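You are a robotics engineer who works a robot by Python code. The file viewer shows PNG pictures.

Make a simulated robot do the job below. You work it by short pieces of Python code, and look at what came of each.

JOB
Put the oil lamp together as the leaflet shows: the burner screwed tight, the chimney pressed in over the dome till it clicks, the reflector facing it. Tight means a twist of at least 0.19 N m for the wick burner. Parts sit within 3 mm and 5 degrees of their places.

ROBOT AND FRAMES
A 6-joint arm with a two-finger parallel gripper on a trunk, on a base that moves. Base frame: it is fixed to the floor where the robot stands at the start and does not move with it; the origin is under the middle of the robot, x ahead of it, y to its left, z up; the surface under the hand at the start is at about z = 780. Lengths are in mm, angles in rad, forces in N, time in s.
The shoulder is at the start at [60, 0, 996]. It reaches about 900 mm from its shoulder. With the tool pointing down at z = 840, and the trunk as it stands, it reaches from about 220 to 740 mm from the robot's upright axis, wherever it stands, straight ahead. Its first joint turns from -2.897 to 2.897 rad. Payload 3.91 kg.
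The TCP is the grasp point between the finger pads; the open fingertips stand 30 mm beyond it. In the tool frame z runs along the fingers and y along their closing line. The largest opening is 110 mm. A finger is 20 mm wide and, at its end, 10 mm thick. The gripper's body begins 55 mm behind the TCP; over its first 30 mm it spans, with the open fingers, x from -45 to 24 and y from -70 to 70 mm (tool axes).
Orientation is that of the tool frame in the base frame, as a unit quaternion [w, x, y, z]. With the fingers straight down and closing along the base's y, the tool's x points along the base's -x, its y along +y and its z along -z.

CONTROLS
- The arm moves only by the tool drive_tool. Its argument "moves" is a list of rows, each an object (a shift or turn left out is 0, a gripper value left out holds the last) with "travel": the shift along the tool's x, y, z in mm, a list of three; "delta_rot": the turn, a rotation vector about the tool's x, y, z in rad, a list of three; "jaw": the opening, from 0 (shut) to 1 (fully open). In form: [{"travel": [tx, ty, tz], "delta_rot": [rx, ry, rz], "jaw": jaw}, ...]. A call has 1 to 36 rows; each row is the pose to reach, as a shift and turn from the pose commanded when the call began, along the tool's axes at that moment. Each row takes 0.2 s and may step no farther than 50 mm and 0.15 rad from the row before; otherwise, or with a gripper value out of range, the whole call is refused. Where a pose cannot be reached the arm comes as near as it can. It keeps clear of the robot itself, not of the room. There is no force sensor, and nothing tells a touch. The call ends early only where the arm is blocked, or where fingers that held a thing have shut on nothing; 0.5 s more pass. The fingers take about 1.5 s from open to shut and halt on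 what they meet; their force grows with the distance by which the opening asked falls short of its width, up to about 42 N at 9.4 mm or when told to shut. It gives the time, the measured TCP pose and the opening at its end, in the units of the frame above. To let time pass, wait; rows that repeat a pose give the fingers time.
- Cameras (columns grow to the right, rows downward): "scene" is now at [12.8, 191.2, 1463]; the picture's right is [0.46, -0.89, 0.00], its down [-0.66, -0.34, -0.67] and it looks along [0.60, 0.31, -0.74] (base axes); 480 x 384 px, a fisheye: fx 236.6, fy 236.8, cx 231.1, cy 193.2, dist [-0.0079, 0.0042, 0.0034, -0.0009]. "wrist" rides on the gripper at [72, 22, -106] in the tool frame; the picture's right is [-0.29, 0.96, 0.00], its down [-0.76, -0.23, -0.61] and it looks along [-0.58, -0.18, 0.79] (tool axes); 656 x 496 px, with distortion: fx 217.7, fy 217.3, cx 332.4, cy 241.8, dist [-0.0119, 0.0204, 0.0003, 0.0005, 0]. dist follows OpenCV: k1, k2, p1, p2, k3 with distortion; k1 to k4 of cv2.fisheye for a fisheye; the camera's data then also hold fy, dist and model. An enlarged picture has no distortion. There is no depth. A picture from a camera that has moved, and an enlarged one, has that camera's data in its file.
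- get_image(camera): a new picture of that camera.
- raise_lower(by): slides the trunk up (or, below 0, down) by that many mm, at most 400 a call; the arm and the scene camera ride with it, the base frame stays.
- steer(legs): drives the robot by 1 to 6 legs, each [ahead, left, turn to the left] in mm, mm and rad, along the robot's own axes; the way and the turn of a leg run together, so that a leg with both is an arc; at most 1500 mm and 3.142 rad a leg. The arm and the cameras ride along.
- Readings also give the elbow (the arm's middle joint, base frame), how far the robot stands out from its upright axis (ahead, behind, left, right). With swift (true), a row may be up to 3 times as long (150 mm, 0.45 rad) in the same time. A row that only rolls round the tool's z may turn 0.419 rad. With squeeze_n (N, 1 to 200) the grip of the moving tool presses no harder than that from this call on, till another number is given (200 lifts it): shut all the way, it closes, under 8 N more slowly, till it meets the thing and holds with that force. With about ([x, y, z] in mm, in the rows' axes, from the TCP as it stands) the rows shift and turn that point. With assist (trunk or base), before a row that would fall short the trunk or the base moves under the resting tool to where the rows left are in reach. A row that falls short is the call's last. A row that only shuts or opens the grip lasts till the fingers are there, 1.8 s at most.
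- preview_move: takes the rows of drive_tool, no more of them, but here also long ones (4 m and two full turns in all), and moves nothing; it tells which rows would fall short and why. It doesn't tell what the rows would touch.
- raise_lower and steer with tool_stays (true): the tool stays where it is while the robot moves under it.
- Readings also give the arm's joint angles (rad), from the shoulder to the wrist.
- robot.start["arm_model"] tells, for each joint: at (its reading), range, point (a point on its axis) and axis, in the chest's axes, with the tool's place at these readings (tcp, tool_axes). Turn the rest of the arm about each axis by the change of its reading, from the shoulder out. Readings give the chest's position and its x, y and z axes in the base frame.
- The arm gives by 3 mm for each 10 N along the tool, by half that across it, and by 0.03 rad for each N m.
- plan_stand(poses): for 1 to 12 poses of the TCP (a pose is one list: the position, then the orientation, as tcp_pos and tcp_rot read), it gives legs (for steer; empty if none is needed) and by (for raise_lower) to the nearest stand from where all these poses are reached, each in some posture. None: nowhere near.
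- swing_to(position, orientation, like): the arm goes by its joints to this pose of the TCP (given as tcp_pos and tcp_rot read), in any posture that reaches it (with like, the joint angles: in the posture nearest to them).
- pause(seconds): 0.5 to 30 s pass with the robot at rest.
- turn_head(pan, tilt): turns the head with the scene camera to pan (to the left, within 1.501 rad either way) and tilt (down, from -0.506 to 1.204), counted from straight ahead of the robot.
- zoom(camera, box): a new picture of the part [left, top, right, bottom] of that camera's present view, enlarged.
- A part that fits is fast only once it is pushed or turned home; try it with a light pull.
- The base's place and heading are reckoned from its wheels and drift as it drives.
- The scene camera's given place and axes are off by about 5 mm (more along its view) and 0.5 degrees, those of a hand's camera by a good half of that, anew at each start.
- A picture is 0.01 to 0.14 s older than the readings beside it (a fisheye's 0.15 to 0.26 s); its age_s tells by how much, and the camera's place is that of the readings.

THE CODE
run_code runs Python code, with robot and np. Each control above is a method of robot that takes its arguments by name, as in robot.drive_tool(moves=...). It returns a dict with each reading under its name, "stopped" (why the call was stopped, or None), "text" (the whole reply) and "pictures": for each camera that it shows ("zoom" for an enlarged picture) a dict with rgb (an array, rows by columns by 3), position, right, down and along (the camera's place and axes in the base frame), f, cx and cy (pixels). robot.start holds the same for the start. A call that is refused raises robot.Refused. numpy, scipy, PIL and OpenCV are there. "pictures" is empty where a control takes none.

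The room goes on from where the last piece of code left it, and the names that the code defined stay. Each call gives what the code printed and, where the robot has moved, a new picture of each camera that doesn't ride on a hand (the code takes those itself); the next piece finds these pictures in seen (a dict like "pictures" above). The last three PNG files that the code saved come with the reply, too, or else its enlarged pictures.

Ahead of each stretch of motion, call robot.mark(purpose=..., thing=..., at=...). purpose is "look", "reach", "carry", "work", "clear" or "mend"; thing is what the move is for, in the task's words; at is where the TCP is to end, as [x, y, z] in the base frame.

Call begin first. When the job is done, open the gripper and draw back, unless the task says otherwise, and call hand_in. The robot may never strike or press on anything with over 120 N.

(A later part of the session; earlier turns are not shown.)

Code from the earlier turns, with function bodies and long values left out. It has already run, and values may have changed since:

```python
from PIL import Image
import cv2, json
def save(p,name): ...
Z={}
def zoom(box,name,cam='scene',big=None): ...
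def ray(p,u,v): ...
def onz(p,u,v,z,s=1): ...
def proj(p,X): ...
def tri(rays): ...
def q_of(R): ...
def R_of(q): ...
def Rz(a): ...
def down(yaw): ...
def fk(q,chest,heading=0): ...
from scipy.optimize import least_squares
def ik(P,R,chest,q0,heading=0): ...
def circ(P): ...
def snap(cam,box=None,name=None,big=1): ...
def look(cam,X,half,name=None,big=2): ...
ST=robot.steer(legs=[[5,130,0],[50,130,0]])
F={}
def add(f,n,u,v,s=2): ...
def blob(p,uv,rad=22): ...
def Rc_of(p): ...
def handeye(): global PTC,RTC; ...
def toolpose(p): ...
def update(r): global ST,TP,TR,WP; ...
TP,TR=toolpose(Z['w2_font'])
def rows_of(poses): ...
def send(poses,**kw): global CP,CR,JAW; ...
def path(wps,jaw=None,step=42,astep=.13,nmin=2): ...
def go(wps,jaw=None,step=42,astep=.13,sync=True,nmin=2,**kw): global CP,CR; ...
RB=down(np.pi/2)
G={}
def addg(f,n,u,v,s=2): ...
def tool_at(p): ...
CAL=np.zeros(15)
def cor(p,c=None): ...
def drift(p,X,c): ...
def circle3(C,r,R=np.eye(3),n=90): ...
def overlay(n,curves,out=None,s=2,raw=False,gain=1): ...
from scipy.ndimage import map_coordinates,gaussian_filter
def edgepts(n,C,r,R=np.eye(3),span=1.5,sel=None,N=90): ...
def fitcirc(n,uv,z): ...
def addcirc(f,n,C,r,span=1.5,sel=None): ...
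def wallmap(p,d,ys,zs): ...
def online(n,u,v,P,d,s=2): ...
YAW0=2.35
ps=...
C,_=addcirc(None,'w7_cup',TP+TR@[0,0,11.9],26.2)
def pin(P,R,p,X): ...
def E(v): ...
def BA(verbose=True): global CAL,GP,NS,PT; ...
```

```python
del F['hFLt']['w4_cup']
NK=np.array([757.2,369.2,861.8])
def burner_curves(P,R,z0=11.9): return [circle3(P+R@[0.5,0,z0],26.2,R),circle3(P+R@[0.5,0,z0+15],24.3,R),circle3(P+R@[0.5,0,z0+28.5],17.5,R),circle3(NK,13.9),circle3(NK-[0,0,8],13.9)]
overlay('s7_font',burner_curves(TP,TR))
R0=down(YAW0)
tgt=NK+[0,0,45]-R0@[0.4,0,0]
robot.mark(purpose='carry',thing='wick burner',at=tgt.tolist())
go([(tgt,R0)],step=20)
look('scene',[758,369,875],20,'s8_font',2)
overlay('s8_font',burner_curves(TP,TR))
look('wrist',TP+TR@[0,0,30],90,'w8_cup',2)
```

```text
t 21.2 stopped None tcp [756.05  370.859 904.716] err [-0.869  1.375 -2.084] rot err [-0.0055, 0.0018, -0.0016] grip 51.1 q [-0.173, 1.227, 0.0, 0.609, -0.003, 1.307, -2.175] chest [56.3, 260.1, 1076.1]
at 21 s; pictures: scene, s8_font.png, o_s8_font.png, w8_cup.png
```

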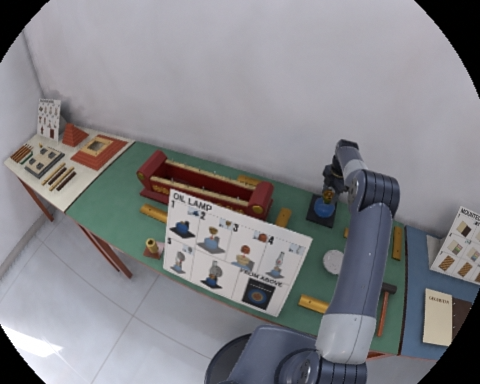

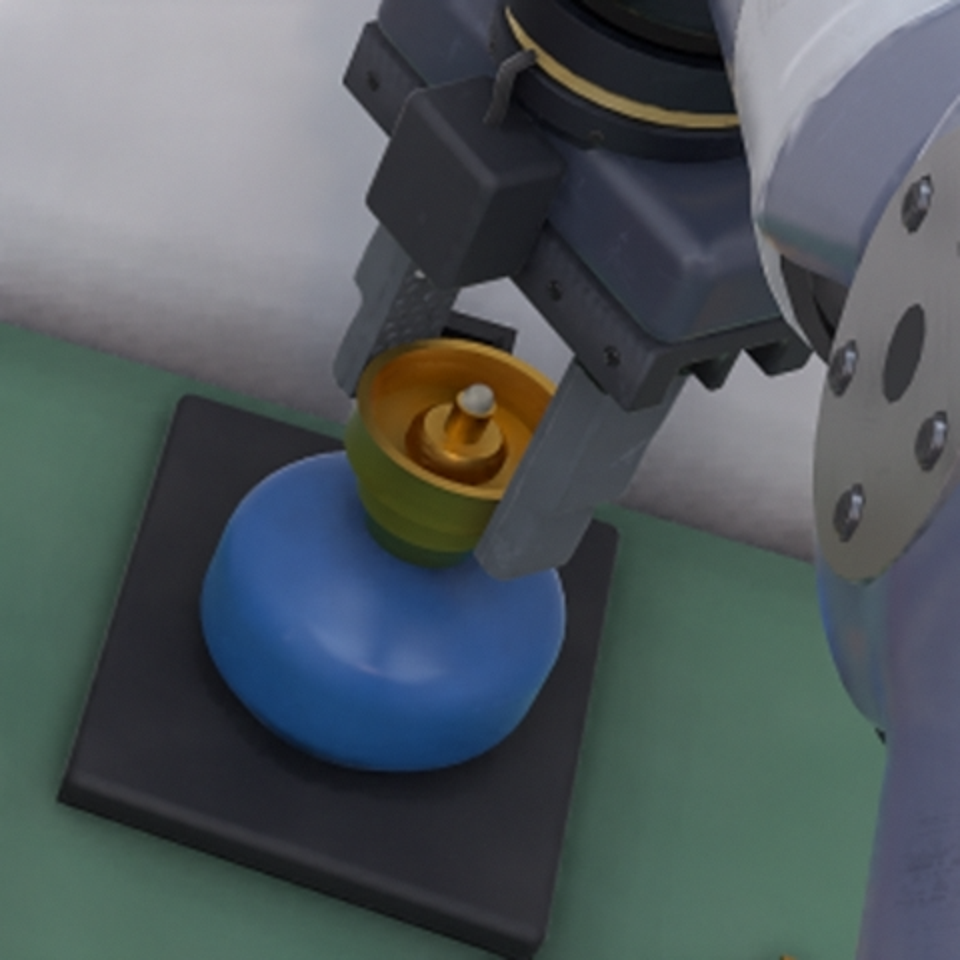

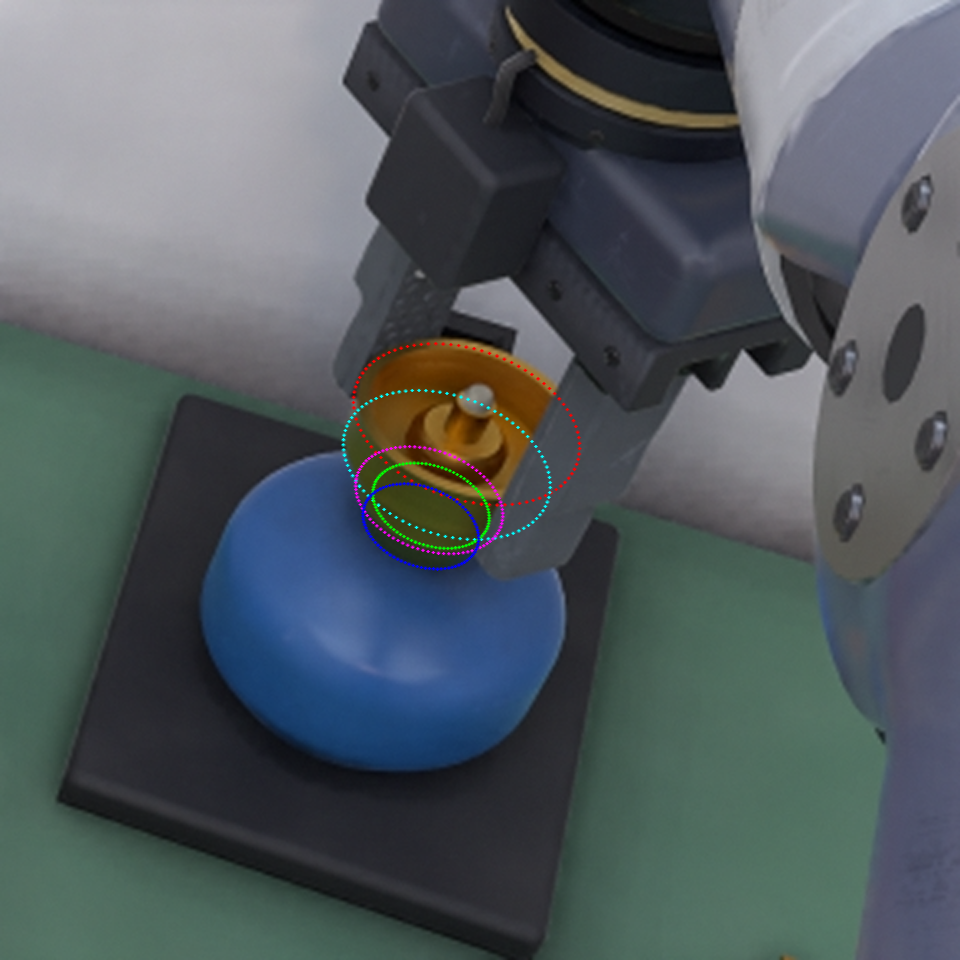

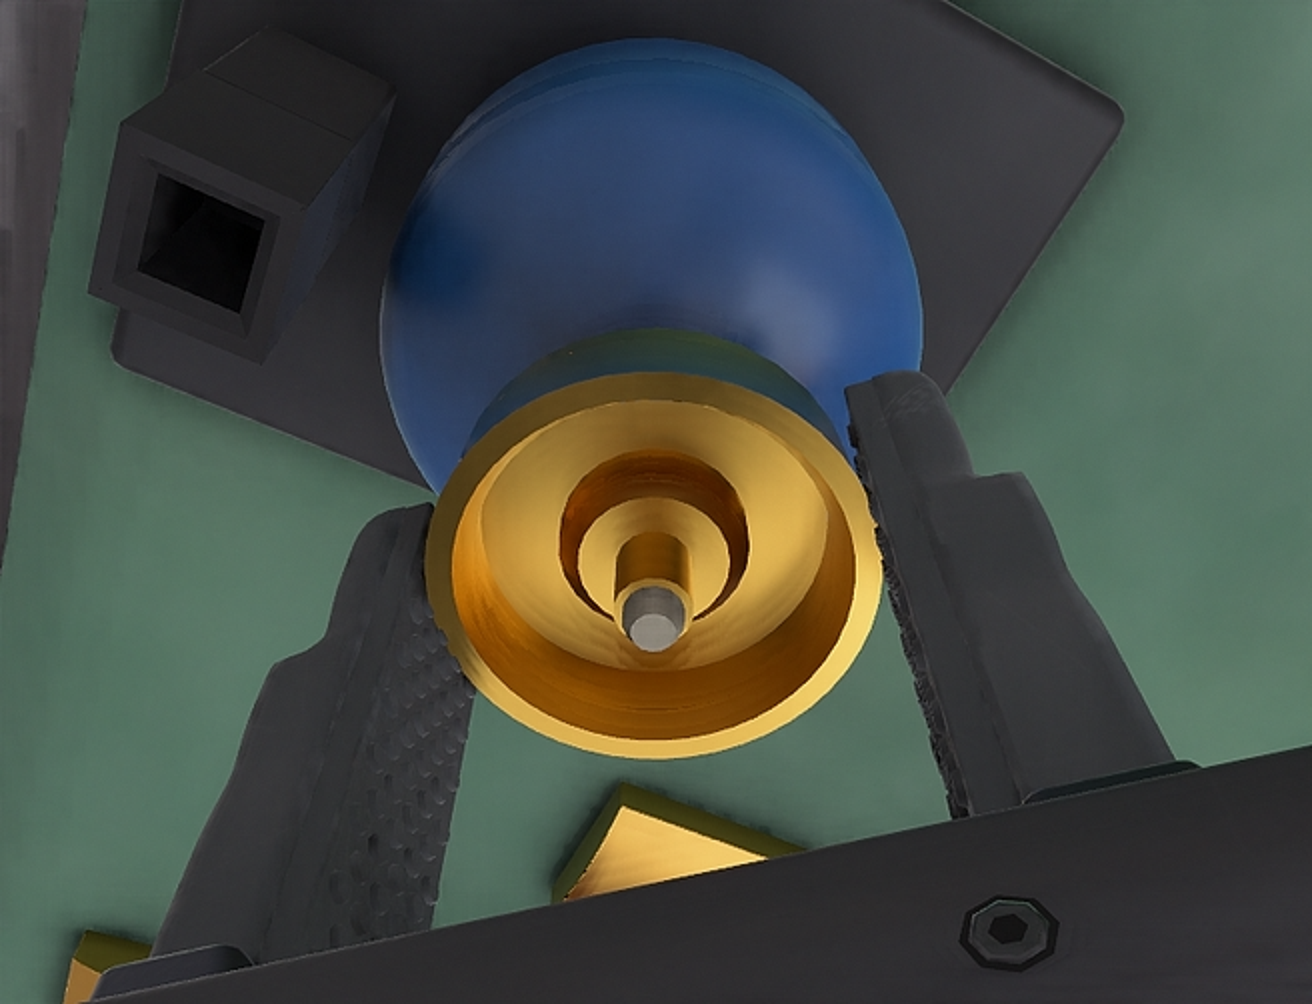

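```python
pts=dict(sBR=(120,123),sFR=(302,209),sFL=(262,364),sBL=(88,294))
for f,uv in pts.items():
    print(f,onz(cor(Z['w8_cup']),*uv,PT[f][2],2)-PT[f]);add(f,'w8_cup',*uv)
def ortho(n,C,half,res=.2):
    p=cor(Z[n]);a=np.arange(-half,half,res);X,Y=np.meshgrid(a,a,indexing='ij')
    uv=proj(p,np.c_[X.ravel()+C[0],Y.ravel()+C[1],np.full(X.size,C[2])])
    return np.stack([map_coordinates(p['rgb'][...,k].astype(np.float32),[uv[:,1],uv[:,0]],order=1).reshape(X.shape) for k in range(3)],-1)
def shift(n,ref,C,half=12,res=.1,m=30):
    A=ortho(ref,C,half,res)[m:-m,m:-m];B=ortho(n,C,half,res);r=cv2.matchTemplate(B,A,cv2.TM_CCOEFF_NORMED);i=np.unravel_index(r.argmax(),r.shape)
    return (np.array(i)-m)*res,round(float(r.max()),3)
for C in (PT['bFL']+[2,-2,4],[835,431,792]): print('scene shift',shift('s8_font','s7_font',C))
for n,(P,R) in dict(s7_font=tool_at(Z['s7_font']),s8_font=(TP,TR)).items():
    c=P+R@[.5,0,11.9];C,_=addcirc(None,n,c,26.2,2.2,sel=lambda a:(a<200)|(a>310));print(C-c)
addg('-o','s7_font',657,241);del G['-o']['s7_font']
print((proj(cor(Z['s8_font']),[TP+TR@[-GP[0],y,GP[3]] for y in (GP[1],GP[2],-GP[1])])+.5)*2-.5)
print(ST['tcp_pos'],fk(ST['joint angles'],np.array(ST['chest position']),0.0006)[0],TP+TR@[.5,0,40.5])
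```

```text
sBR [-0.547  0.396  0.   ]
sFR [-0.445  0.537  0.   ]
sFL [-1.049  0.192  0.   ]
sBL [-0.842  0.652  0.   ]
scene shift (array([0.3, 0. ]), 0.995)
scene shift (array([0. , 0.1]), 0.993)
None s7_font [759.719 369.416 970.967] 25.17 0.422
[0.292 2.29  0.   ]
None s8_font [758.225 372.194 892.817] 24.77 0.362
[1.845 1.756 0.   ]
[[606.161 362.577]
 [549.088 296.663]
 [367.279  86.691]]
[755.7, 370.3, 904.0] [755.045 370.928 905.586] [756.328 370.282 864.218]
at 21 s; pictures: none, as the robot has not moved
```

```python
import inspect
addg('+ob','s7_font',657,241);addg('+ib','s7_font',603,185);addg('-ob','s7_font',429,5)
addg('+ob','s8_font',612,356);addg('+ib','s8_font',555,290);addg('-ob','s8_font',373,80);add('bFL','s8_font',58,799);add('sBR','s8_font',517,329)
def BA(verbose=True):
    global CAL,PT,GP,NS
    handeye()
    fs=[f for f in F if len(F[f])>1]
    names=sorted({n for f in fs for n in F[f]}|{n for f in G for n in G[f]});ts=sorted({Z[n]['state']['t'] for n in names})
    o=22+3*len(fs)
    X0=np.concatenate([CAL,GP]+[PT[f] if f in PT else tri([ray(cor(Z[n]),*uv) for n,uv in F[f].items()])[0] for f in fs]+[NS.get(t,np.zeros(9)) for t in ts])
    TT={n:tool_at(Z[n]) for n in names};R0={n:Rc_of(Z[n]) for n in names}
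    def res(x,lab=False):
        c=x[:15];g=x[15:22];out=[];L=[];C={};T={};ns=x[o:].reshape(-1,9)
        for n in names:
            p=Z[n];k=0 if p['cam']=='scene' else 6;e=ns[ts.index(p['state']['t'])]
            P=p['position']+R0[n]@c[k:k+3];R=R0[n]@E(c[k+3:k+6]);tp,tr=TT[n];D=E(e[6:9])
            if k: P=tp+e[3:6]+D@(P-tp);R=D@R
            C[n]=(P+e[:3],R);T[n]=(tp+e[:3]+e[3:6],D@tr)
        for i,f in enumerate(fs):
            X=x[22+3*i:25+3*i];Xd=E([0,0,c[14]])@X+[c[12],c[13],0]
            for n,uv in F[f].items(): out+=list((pin(*C[n],Z[n],Xd if Z[n]['state']['t']<2 else X)-uv)/.7);L.append((f,n))
        for f in G:
            for n,uv in G[f].items():
                sg=lambda ch:1 if ch=='+' else -1
                if f[0]=='t': Y=[sg(f[1])*g[4],sg(f[2])*(Z[n]['state']['grip_width']/2+g[6]),g[5]];w=2.5
                else: Y=[g[0]*(-1 if len(f)>2 else 1),sg(f[0])*(g[1] if f[1]=='o' else g[2]),g[3]];w=.8
                P,R=T[n];out+=list((pin(*C[n],Z[n],P+R@Y)-uv)/w);L.append((f,n))
        if lab: return L,np.reshape(out,(-1,2))
        out+=list(c/np.array([4,4,7,7,7,7,2.5,2.5,4,4,4,4,4,4,6]))+[(g[4]-10)/1,(g[5]-30)/.7,g[6]/.5]
        zs=[x[24+3*fs.index(f)] for f in ('bFL','bFR','hFL','hFR')]
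        out+=list((np.array(zs)-np.mean(zs))/.7)+list((ns/[.7,.7,.4,1,1,1.2,2,2,2]).ravel())
        return np.array(out)
    s=least_squares(res,X0,loss='soft_l1',f_scale=2.0,max_nfev=25)
    CAL=s.x[:15];GP=s.x[15:22];PT={f:s.x[22+3*i:25+3*i] for i,f in enumerate(fs)};NS=dict(zip(ts,s.x[o:].reshape(-1,9)))
    sd=np.sqrt(np.diag(np.linalg.inv(s.jac.T@s.jac)))
    print('cal',CAL,'\ngrip',GP,'PTC',PTC)
    for i,f in enumerate(fs):
        if verbose is True or f in verbose: print(f,PT[f],sd[22+3*i:25+3*i])
    for t in (ts if verbose is True else ts[-2:]): print(t,NS[t])
    L,r=res(s.x,True);print('rms',np.sqrt((r**2).mean()),[(l,np.round(e,1).tolist()) for l,e in zip(L,r) if np.linalg.norm(e)>2.5])
BA()
TP,TR=toolpose(WP);e=NS[ST['t']];print('true tcp',TP+e[:3]+e[3:6],'collar',TP+e[:3]+e[3:6]+E(e[6:])@TR@[.5,0,40.5],(E(e[6:])@TR)[:,2])
overlay('s7_font',burner_curves(*tool_at(Z['s7_font'])))
```

```text
cal [ 4.382  4.071  0.24  -0.51  -1.578 -1.176 -0.066 -0.965  1.441  1.81
  2.911 -0.897 -0.957  0.431  0.329] 
grip [ 23.292  45.915  25.182 -64.388   9.692  29.847   0.978] PTC [  72.693   21.59  -105.776]
neck [757.248 369.36  861.396] [0.76  0.705 1.171]
bFL [692.386 426.117 780.109] [0.967 0.675 1.368]
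bFR [696.951 307.64  780.502] [0.998 0.769 1.367]
sBL [829.799 383.191 859.154] [0.833 0.75  1.215]
sBR [830.684 361.406 858.959] [0.84  0.762 1.217]
sFR [808.982 360.783 859.205] [0.805 0.747 1.207]
sFL [807.93  382.322 859.285] [0.803 0.736 1.207]
cup [297.303 884.659 863.77 ] [0.673 0.848 1.398]
hFL [253.674 909.028 780.141] [0.786 1.175 1.462]
hFR [273.733 841.938 780.163] [0.73  1.023 1.436]
h1 [363.504 308.445 795.545] [0.745 0.733 1.436]
h2 [365.584 221.694 795.25 ] [0.806 0.791 1.47 ]
h3 [701.598 211.203 792.403] [1.067 0.847 1.424]
h4 [708.85  104.937 793.229] [1.473 1.003 1.794]
dome [520.947 401.834 806.829] [0.946 0.8   1.662]
h5 [559.172 510.191 793.07 ] [0.887 0.785 1.825]
wick [297.427 884.892 871.914] [0.678 0.877 1.41 ]
hFLt [254.397 908.471 784.186] [0.714 0.93  1.527]
hBRt [340.086 861.568 784.271] [1.279 1.062 3.985]
lfL [251.984 808.187 784.236] [0.706 0.803 1.422]
0.0 [-0.294 -0.106 -0.375  0.347  0.228  0.109 -0.399 -2.543 -0.249]
1.5 [ 0.326  0.093  0.122 -0.789 -0.046 -0.781 -0.031  1.498  0.457]
4.0 [-0.162 -0.796  0.237  0.011 -0.076 -0.035 -0.248  0.089 -0.029]
8.8 [ 0.117 -0.096 -0.103 -0.129 -0.558  0.712 -2.298 -0.082  1.31 ]
10.3 [ 0.03   0.079  0.029  0.061  0.161  0.265 -0.075  0.013 -0.114]
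13.8 [-0.013  0.506  0.071  0.448  0.517  0.298  1.077  0.433 -1.132]
19.6 [ 0.258  0.162  0.147 -0.448  0.539 -1.348 -0.53  -0.996  1.22 ]
21.2 [-0.259  0.085 -0.153  0.5   -0.471  0.883 -0.355  2.129 -1.478]
rms 0.453162179398867 [(('neck', 's1_font'), [-1.9, 1.7])]
true tcp [756.252 370.412 905.366] collar [756.444 369.827 864.868] [-0.004 -0.006 -1.   ]
at 21 s; pictures: o_s7_font.png
```

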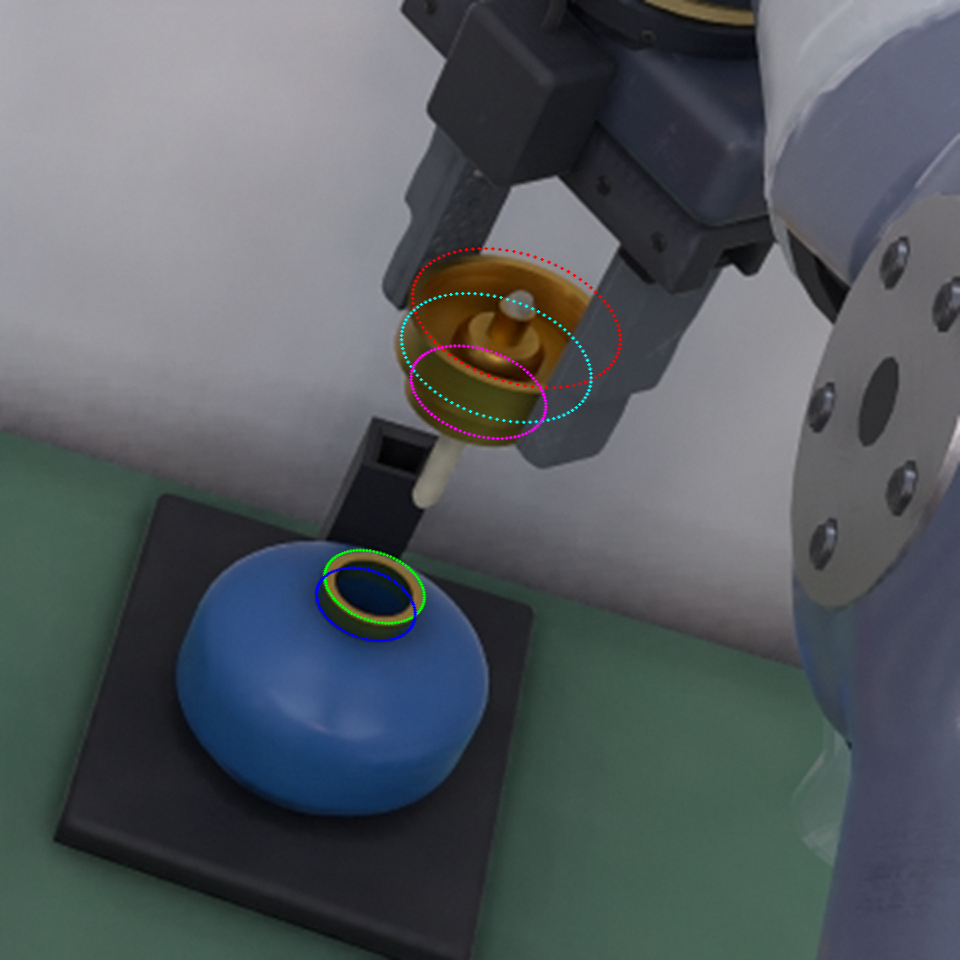

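```python
def truepose():
    P,R=toolpose(WP);e=NS[ST['t']];return P+e[:3]+e[3:6],E(e[6:])@R
CP,CR=truepose();NK=PT['neck'].copy()
robot.mark(purpose='work',thing='wick burner',at=[NK[0],NK[1],898])
xy=NK[:2]-(R0@[.2,0,0])[:2]
send([(np.r_[xy,903],R0,None),(np.r_[xy,901],R0,None),(np.r_[xy,899],R0,None)])
cnt=[9]
def check(show=True):
    k=cnt[0];cnt[0]+=1;w,s=f'w{k}_cup',f's{k}_font'
    snap('wrist',[212,118,450,298],w,1.5 if show else 0);look('scene',[758,369,865],20,s,2 if show else 0)
    C,_=addcirc(None,w,TP+TR@[.5,0,11.9],26.2,2);print(' cup in tool',TR.T@(C-TP))
    print(' base shift',[shift(s,'s7_font',C) for C in (PT['bFL']+[2,-2,4],[835,431,792])])
    return w,s
check()
```

```text
t 22.0 stopped None tcp [755.894 368.787 899.797] err [-1.213 -0.715  0.797] rot err [-0.0018, -0.0058, 0.0059] grip 51.1 q [-0.169, 1.23, 0.0, 0.62, -0.002, 1.286, -2.187] chest [56.1, 260.0, 1076.2]
None w9_cup [756.333 368.308 887.9  ] 26.12 0.055
 cup in tool [ 0.586  0.061 11.9  ]
 base shift [(array([ 0.4, -0.1]), 0.995), (array([0.2, 0. ]), 0.992)]
at 22 s; pictures: scene, w9_cup.png, s9_font.png
```

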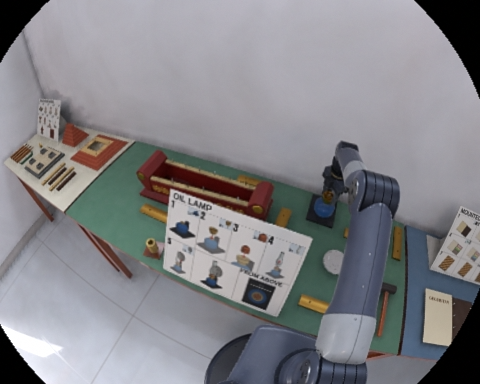

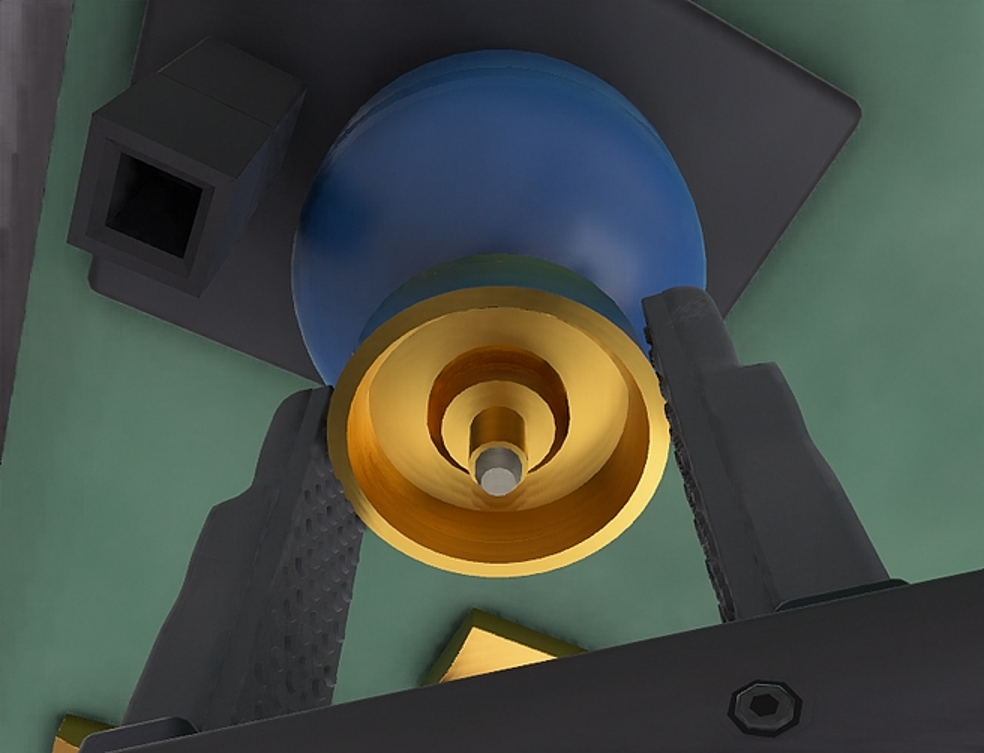

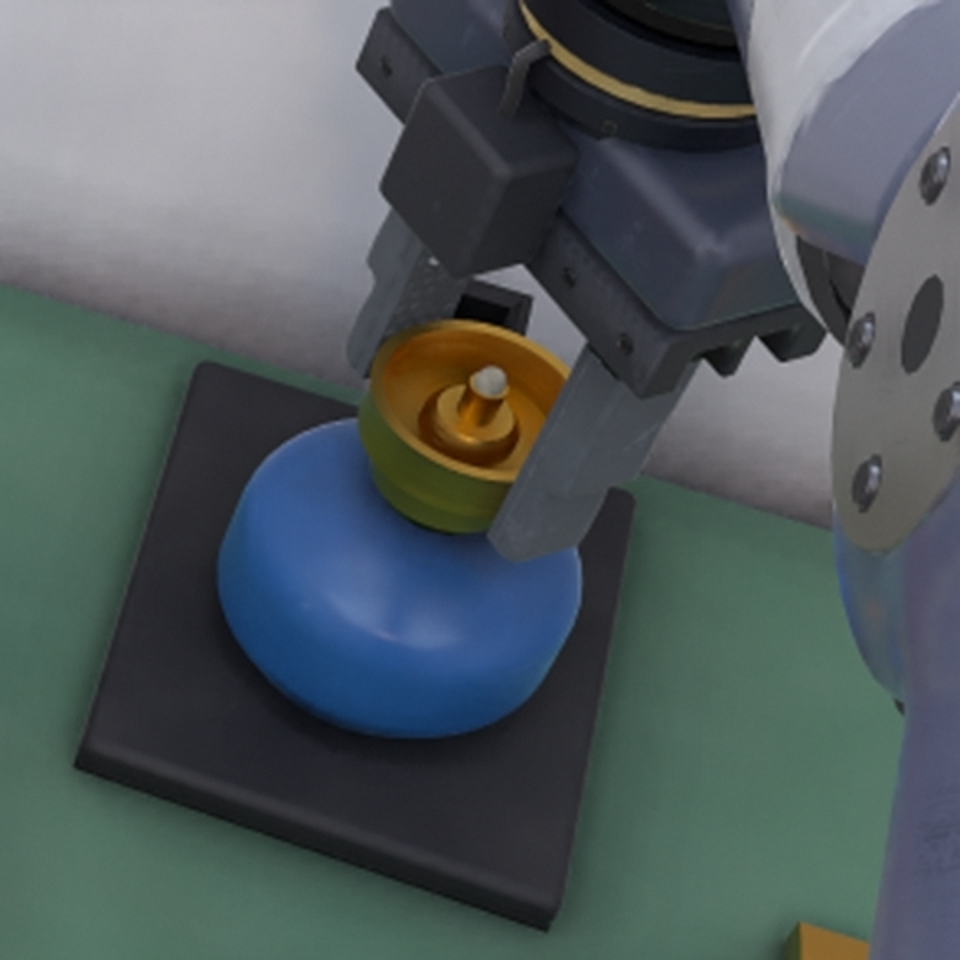

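```python
def wickh(s):
    p=Z[s];im=p['rgb'].astype(float);u,v=proj(cor(p),NK+[0,0,31])[0].astype(int);w=im[v-22:v+22,u-14:u+14]
    m=(w[...,2]>85)&(w[...,0]>w[...,2]-3)&(w[...,0]<w[...,2]+40)
    n,l,st,c=cv2.connectedComponentsWithStats(m.astype(np.uint8))
    if n<2:return None
    i=1+st[1:,4].argmax();return online(s,c[i][0]+u-14,c[i][1]+v-22,NK,[0,0,1],1),st[i,4]
print(wickh('s8_font'),wickh('s9_font'))
YAW=YAW0
def turn(to,z,rate=.14,**kw):
    global YAW
    n=int(np.ceil(abs(to-YAW)/rate));z0=CP[2]
    ps=[(np.r_[NK[:2],z0+(z-z0)*k/n],down(YAW+(to-YAW)*k/n),None) for k in range(1,n+1)]
    YAW=to;return send(ps,**kw)
turn(0.6,896.5)
w,s=check();print(wickh(s))
```

```text
((np.float64(38.53758071811495), array([0.137, 1.27 , 0.   ])), np.int32(140)) ((np.float64(33.44928617968622), array([0.034, 0.308, 0.   ])), np.int32(148))
t 25.0 stopped None tcp [757.571 369.98  897.754] err [0.324 0.619 1.254] rot err [0.0014, 0.0014, 0.0071] grip 51.1 q [-0.168, 1.239, 0.0, 0.604, 0.003, 1.299, -0.44] chest [55.8, 259.9, 1076.1]
None w10_cup [757.25  369.731 885.855] 26.21 0.059
 cup in tool [ 0.401 -0.043 11.9  ]
 base shift [(array([0.4, 0.1]), 0.995), (array([0.2, 0.1]), 0.991)]
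((np.float64(31.467408479449354), array([-0.057, -0.513,  0.   ])), np.int32(127))
at 25 s; pictures: scene, w10_cup.png, s10_font.png
```

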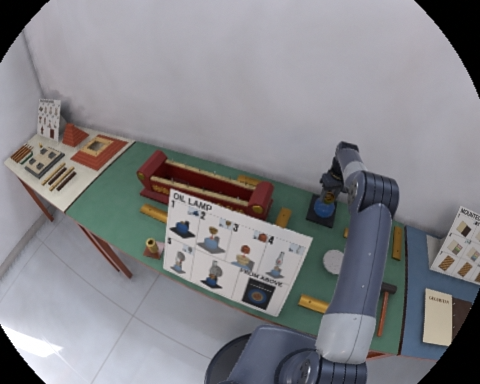

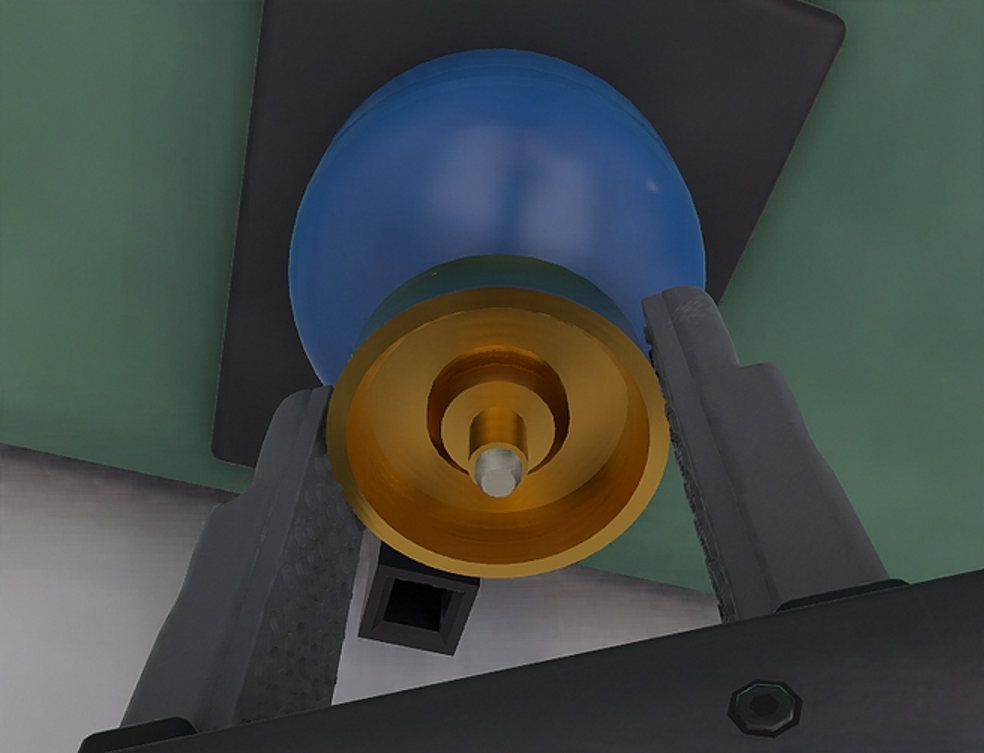

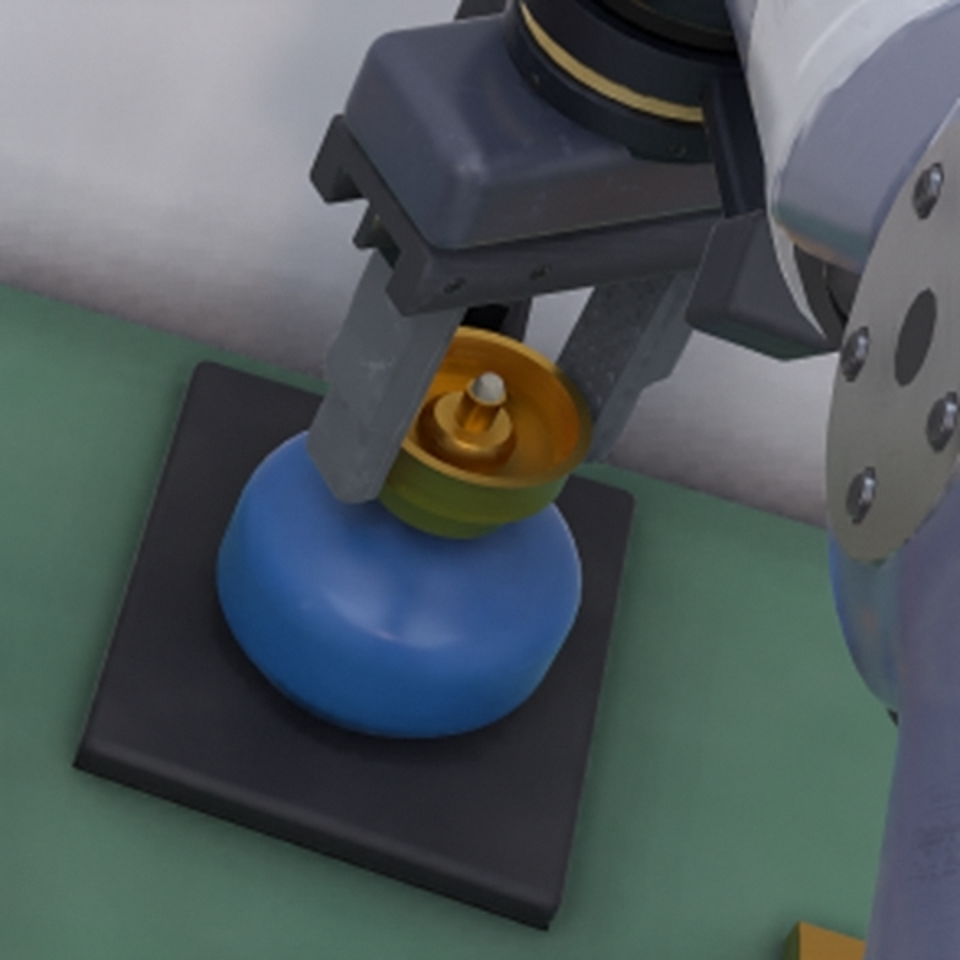

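```python
def wickshot(name):
    return snap('wrist',[277,233,388,317],name,0)['rgb']
WK=[wickshot('wk10')]
turn(-0.4,894.8,squeeze_n=11)
w,s=check();print(wickh(s));WK.append(wickshot('wk11'))
def showwk(k=2): Image.fromarray(np.hstack([cv2.resize(a[100:400,190:470],None,fx=2,fy=2,interpolation=cv2.INTER_CUBIC) for a in WK[-k:]])).save('wk.png')
showwk()
```

```text
t 27.1 stopped None tcp [757.577 368.42  896.94 ] err [ 0.329 -0.94   2.14 ] rot err [0.0038, -0.0034, 0.0035] grip 51.1 q [-0.168, 1.237, 0.0, 0.613, 0.005, 1.286, 0.564] chest [55.8, 259.8, 1076.1]
None w11_cup [757.631 368.148 885.039] 26.47 0.058
 cup in tool [-0.136 -0.288 11.9  ]
 base shift [(array([0.4, 0. ]), 0.994), (array([0.2, 0. ]), 0.992)]
((np.float64(30.69191055298512), array([-0.012, -0.114, -0.   ])), np.int32(161))
at 27 s; pictures: scene, w11_cup.png, s11_font.png, wk.png
```

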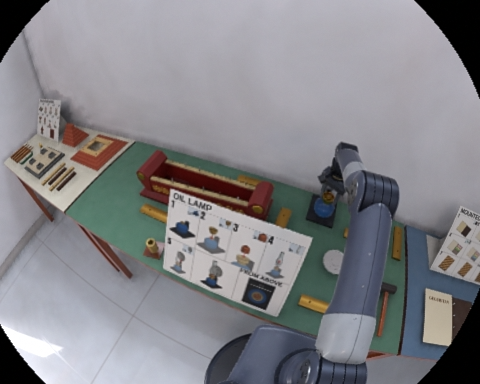

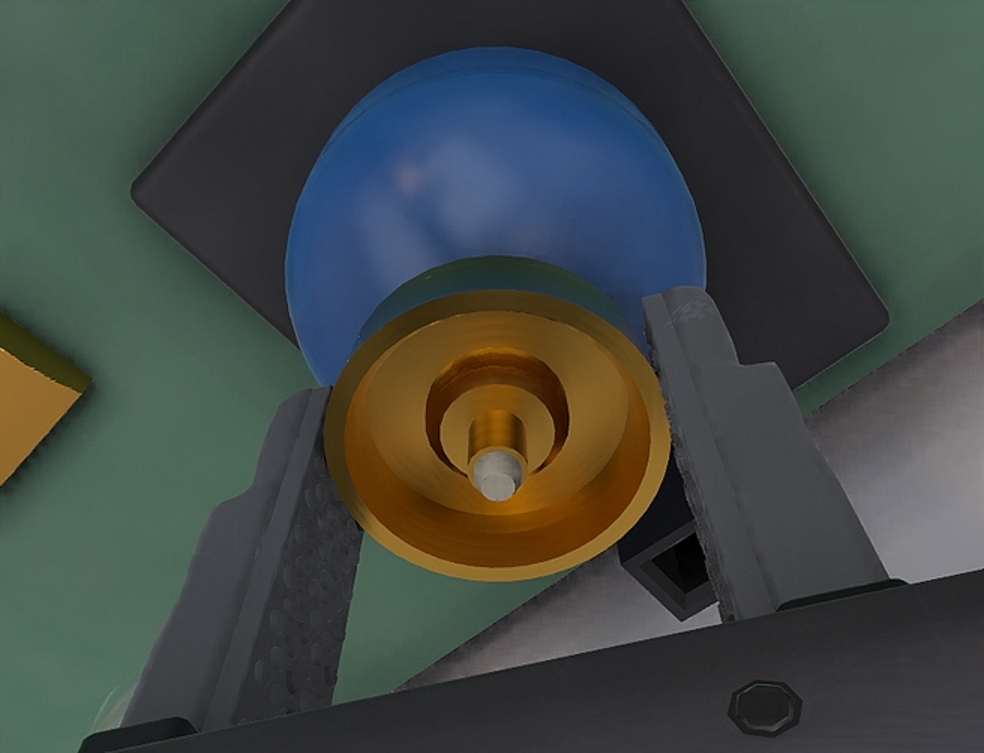

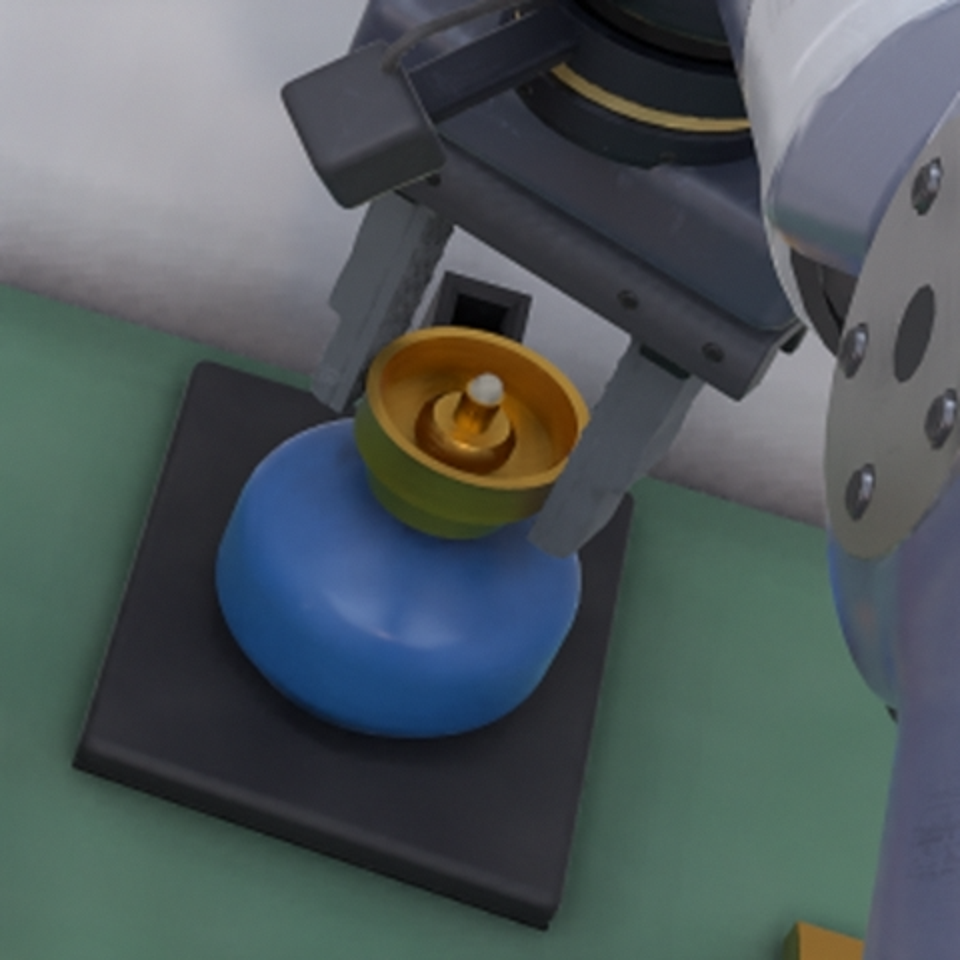

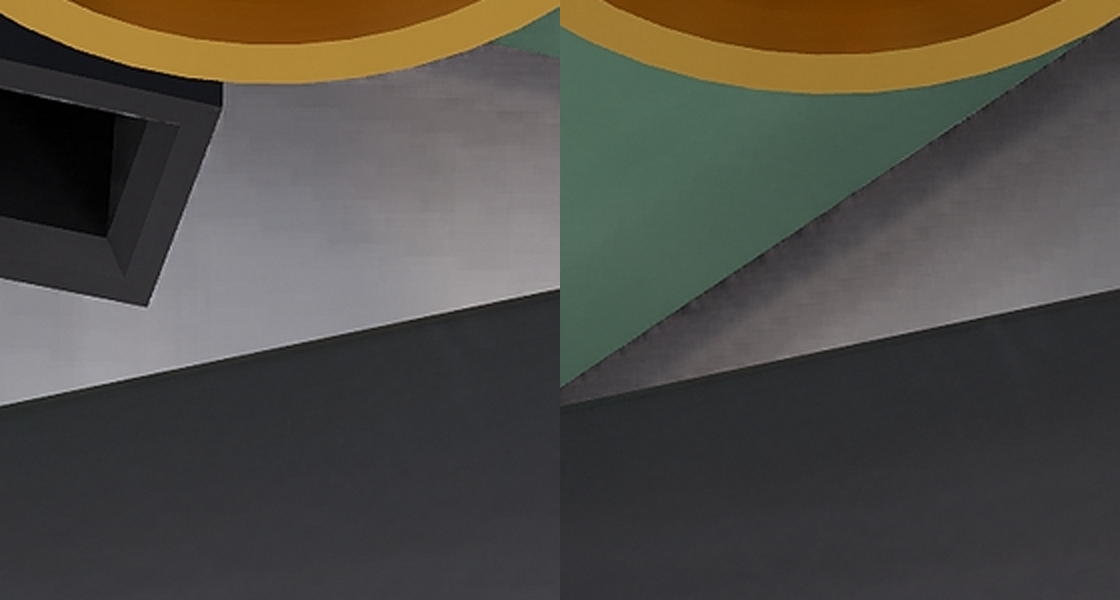

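```python
def wickshot(name):
    return snap('wrist',[277,180,388,264],name,0)['rgb']
WK=[wickshot('wk11')]
turn(-1.25,894.3)
w,s=check();print(wickh(s));WK.append(wickshot('wk12'));showwk()
```

```text
t 29.0 stopped None tcp [757.489 367.747 896.567] err [ 0.242 -1.613  2.267] rot err [-0.0044, -0.0036, 0.001] grip 51.0 q [-0.169, 1.237, 0.0, 0.616, -0.003, 1.283, 1.417] chest [55.9, 259.8, 1076.1]
None w12_cup [757.719 368.795 884.664] 25.11 0.198
 cup in tool [ 0.984  0.526 11.899]
 base shift [(array([0.4, 0. ]), 0.995), (array([0.2, 0.1]), 0.991)]
((np.float64(30.765777876556825), array([0.006, 0.051, 0.   ])), np.int32(154))
at 29 s; pictures: scene, w12_cup.png, s12_font.png, wk.png
```

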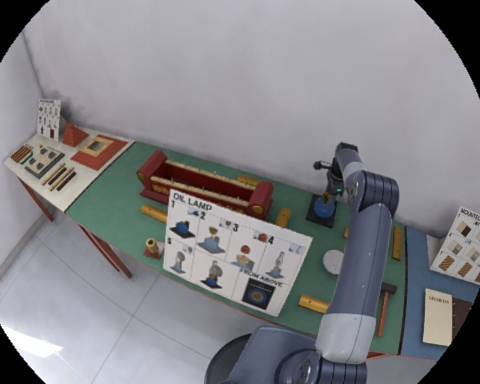

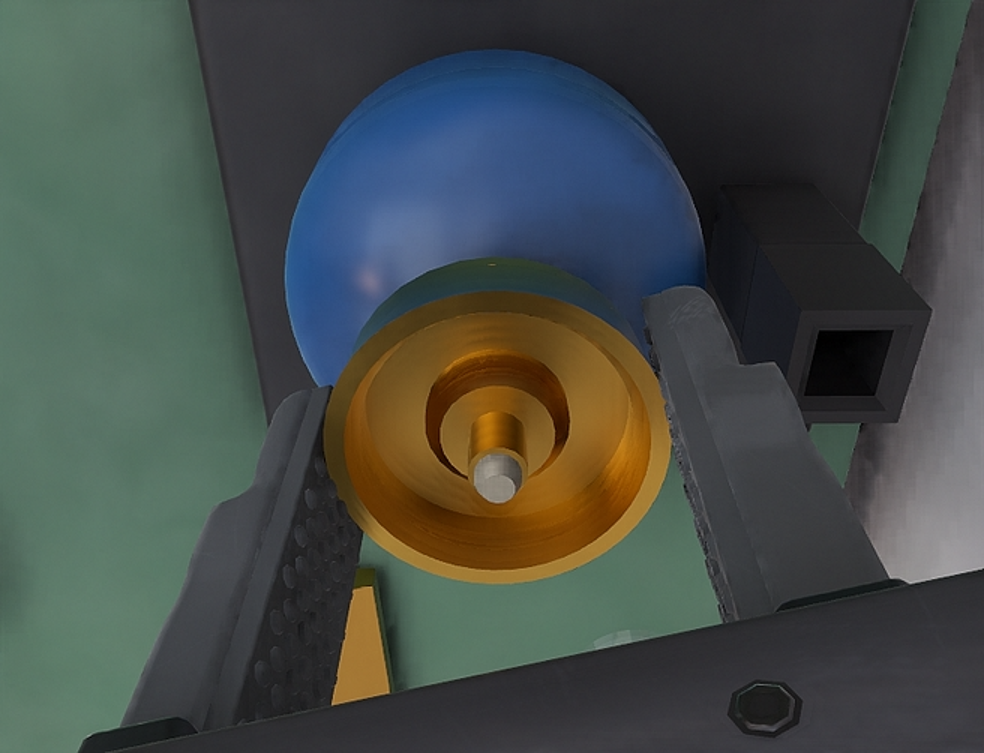

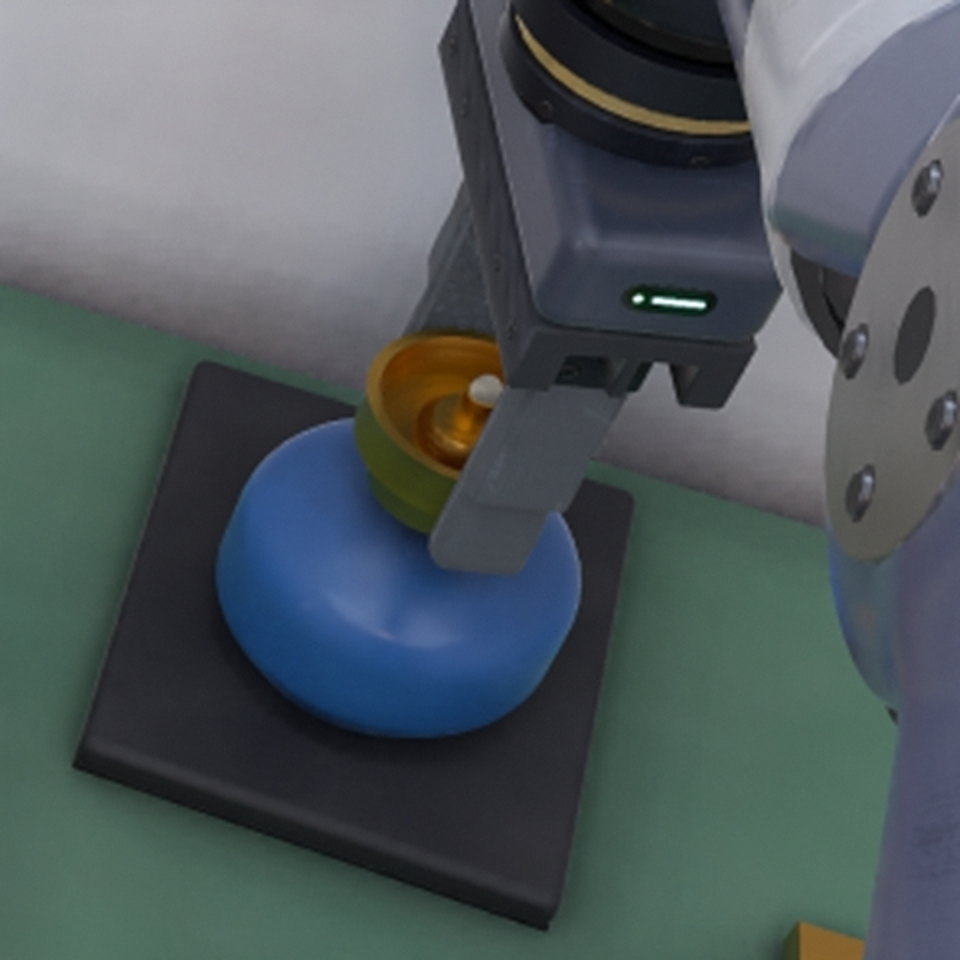

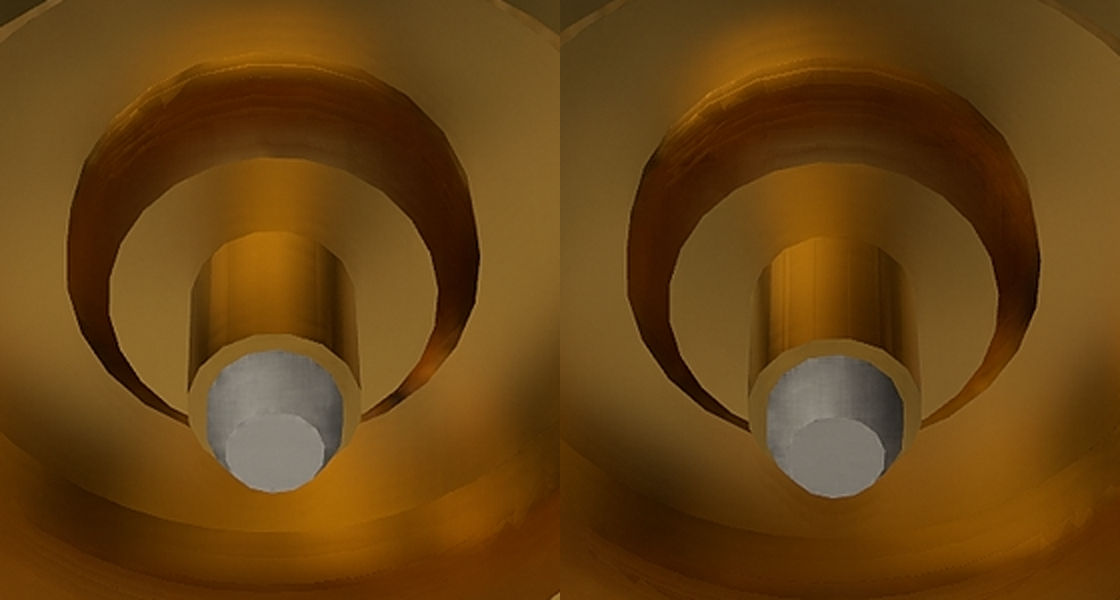

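```python
def cupfit(n,z=10.6):
    P,R=tool_at(Z[n]);C=P+R@[.4,0,z];r=26.2
    for sp in (.8,.5):
        x,e=fitcirc(n,edgepts(n,C,r,span=sp),C[2]);C[:2]=x[:2];r=x[2]
    o=cor(Z[n])['position'];C=o+(C-o)*26.19/r;return R.T@(C-P)
CT={k:cupfit(f'w{k}_cup',z) for k,z in((9,11.9),(10,11.7),(11,10.7),(12,10.2))};print(CT)
def unwrap(n,c,prof,a=np.radians(np.arange(-70,105,.25))):
    P,R=tool_at(Z[n]);r=np.linspace(prof[0],prof[2],60)[:,None];h=np.linspace(prof[1],prof[3],60)[:,None]
    X=np.stack([c[0]+r*np.cos(a),c[1]+r*np.sin(a),c[2]-h+0*a],-1).reshape(-1,3)@R.T+P
    uv=proj(cor(Z[n]),X);return map_coordinates(Z[n]['rgb'].astype(float).mean(2),[uv[:,1],uv[:,0]],order=3).reshape(60,-1)
rows=[]
for prof in [(4.5,-4,4.5,3.5),(3.5,4.3,3.5,6.5),(23.5,-14,23.5,-6)]:
    for n,k in (('w9_cup',9),('w10_cup',10),('wk11',11),('wk12',12)):
        u=unwrap(n,CT[k],prof);u=gaussian_filter(u,(5,1));u=u/gaussian_filter(u,(1,35));rows.append(np.clip(128+(u-1)*900,0,255));rows.append(np.zeros((4,u.shape[1])))
Image.fromarray(np.vstack(rows).astype(np.uint8)).save('un.png')
Image.fromarray(np.hstack([cv2.resize(np.clip(a[205:355,270:385]*1.5,0,255).astype(np.uint8),None,fx=6,fy=6,interpolation=cv2.INTER_CUBIC) for a in WK[-2:]])).save('wk.png')
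Image.fromarray(np.hstack([np.clip(a*1.6,0,255).astype(np.uint8) for a in WK[-2:]])).save('wk2.png')
```

```text
{9: array([ 0.395, -0.015, 12.218]), 10: array([ 0.443, -0.04 , 11.823]), 11: array([ 0.608, -0.061, 10.711]), 12: array([ 0.738, -0.018,  9.973])}
at 29 s; pictures: un.png, wk.png, wk2.png
```

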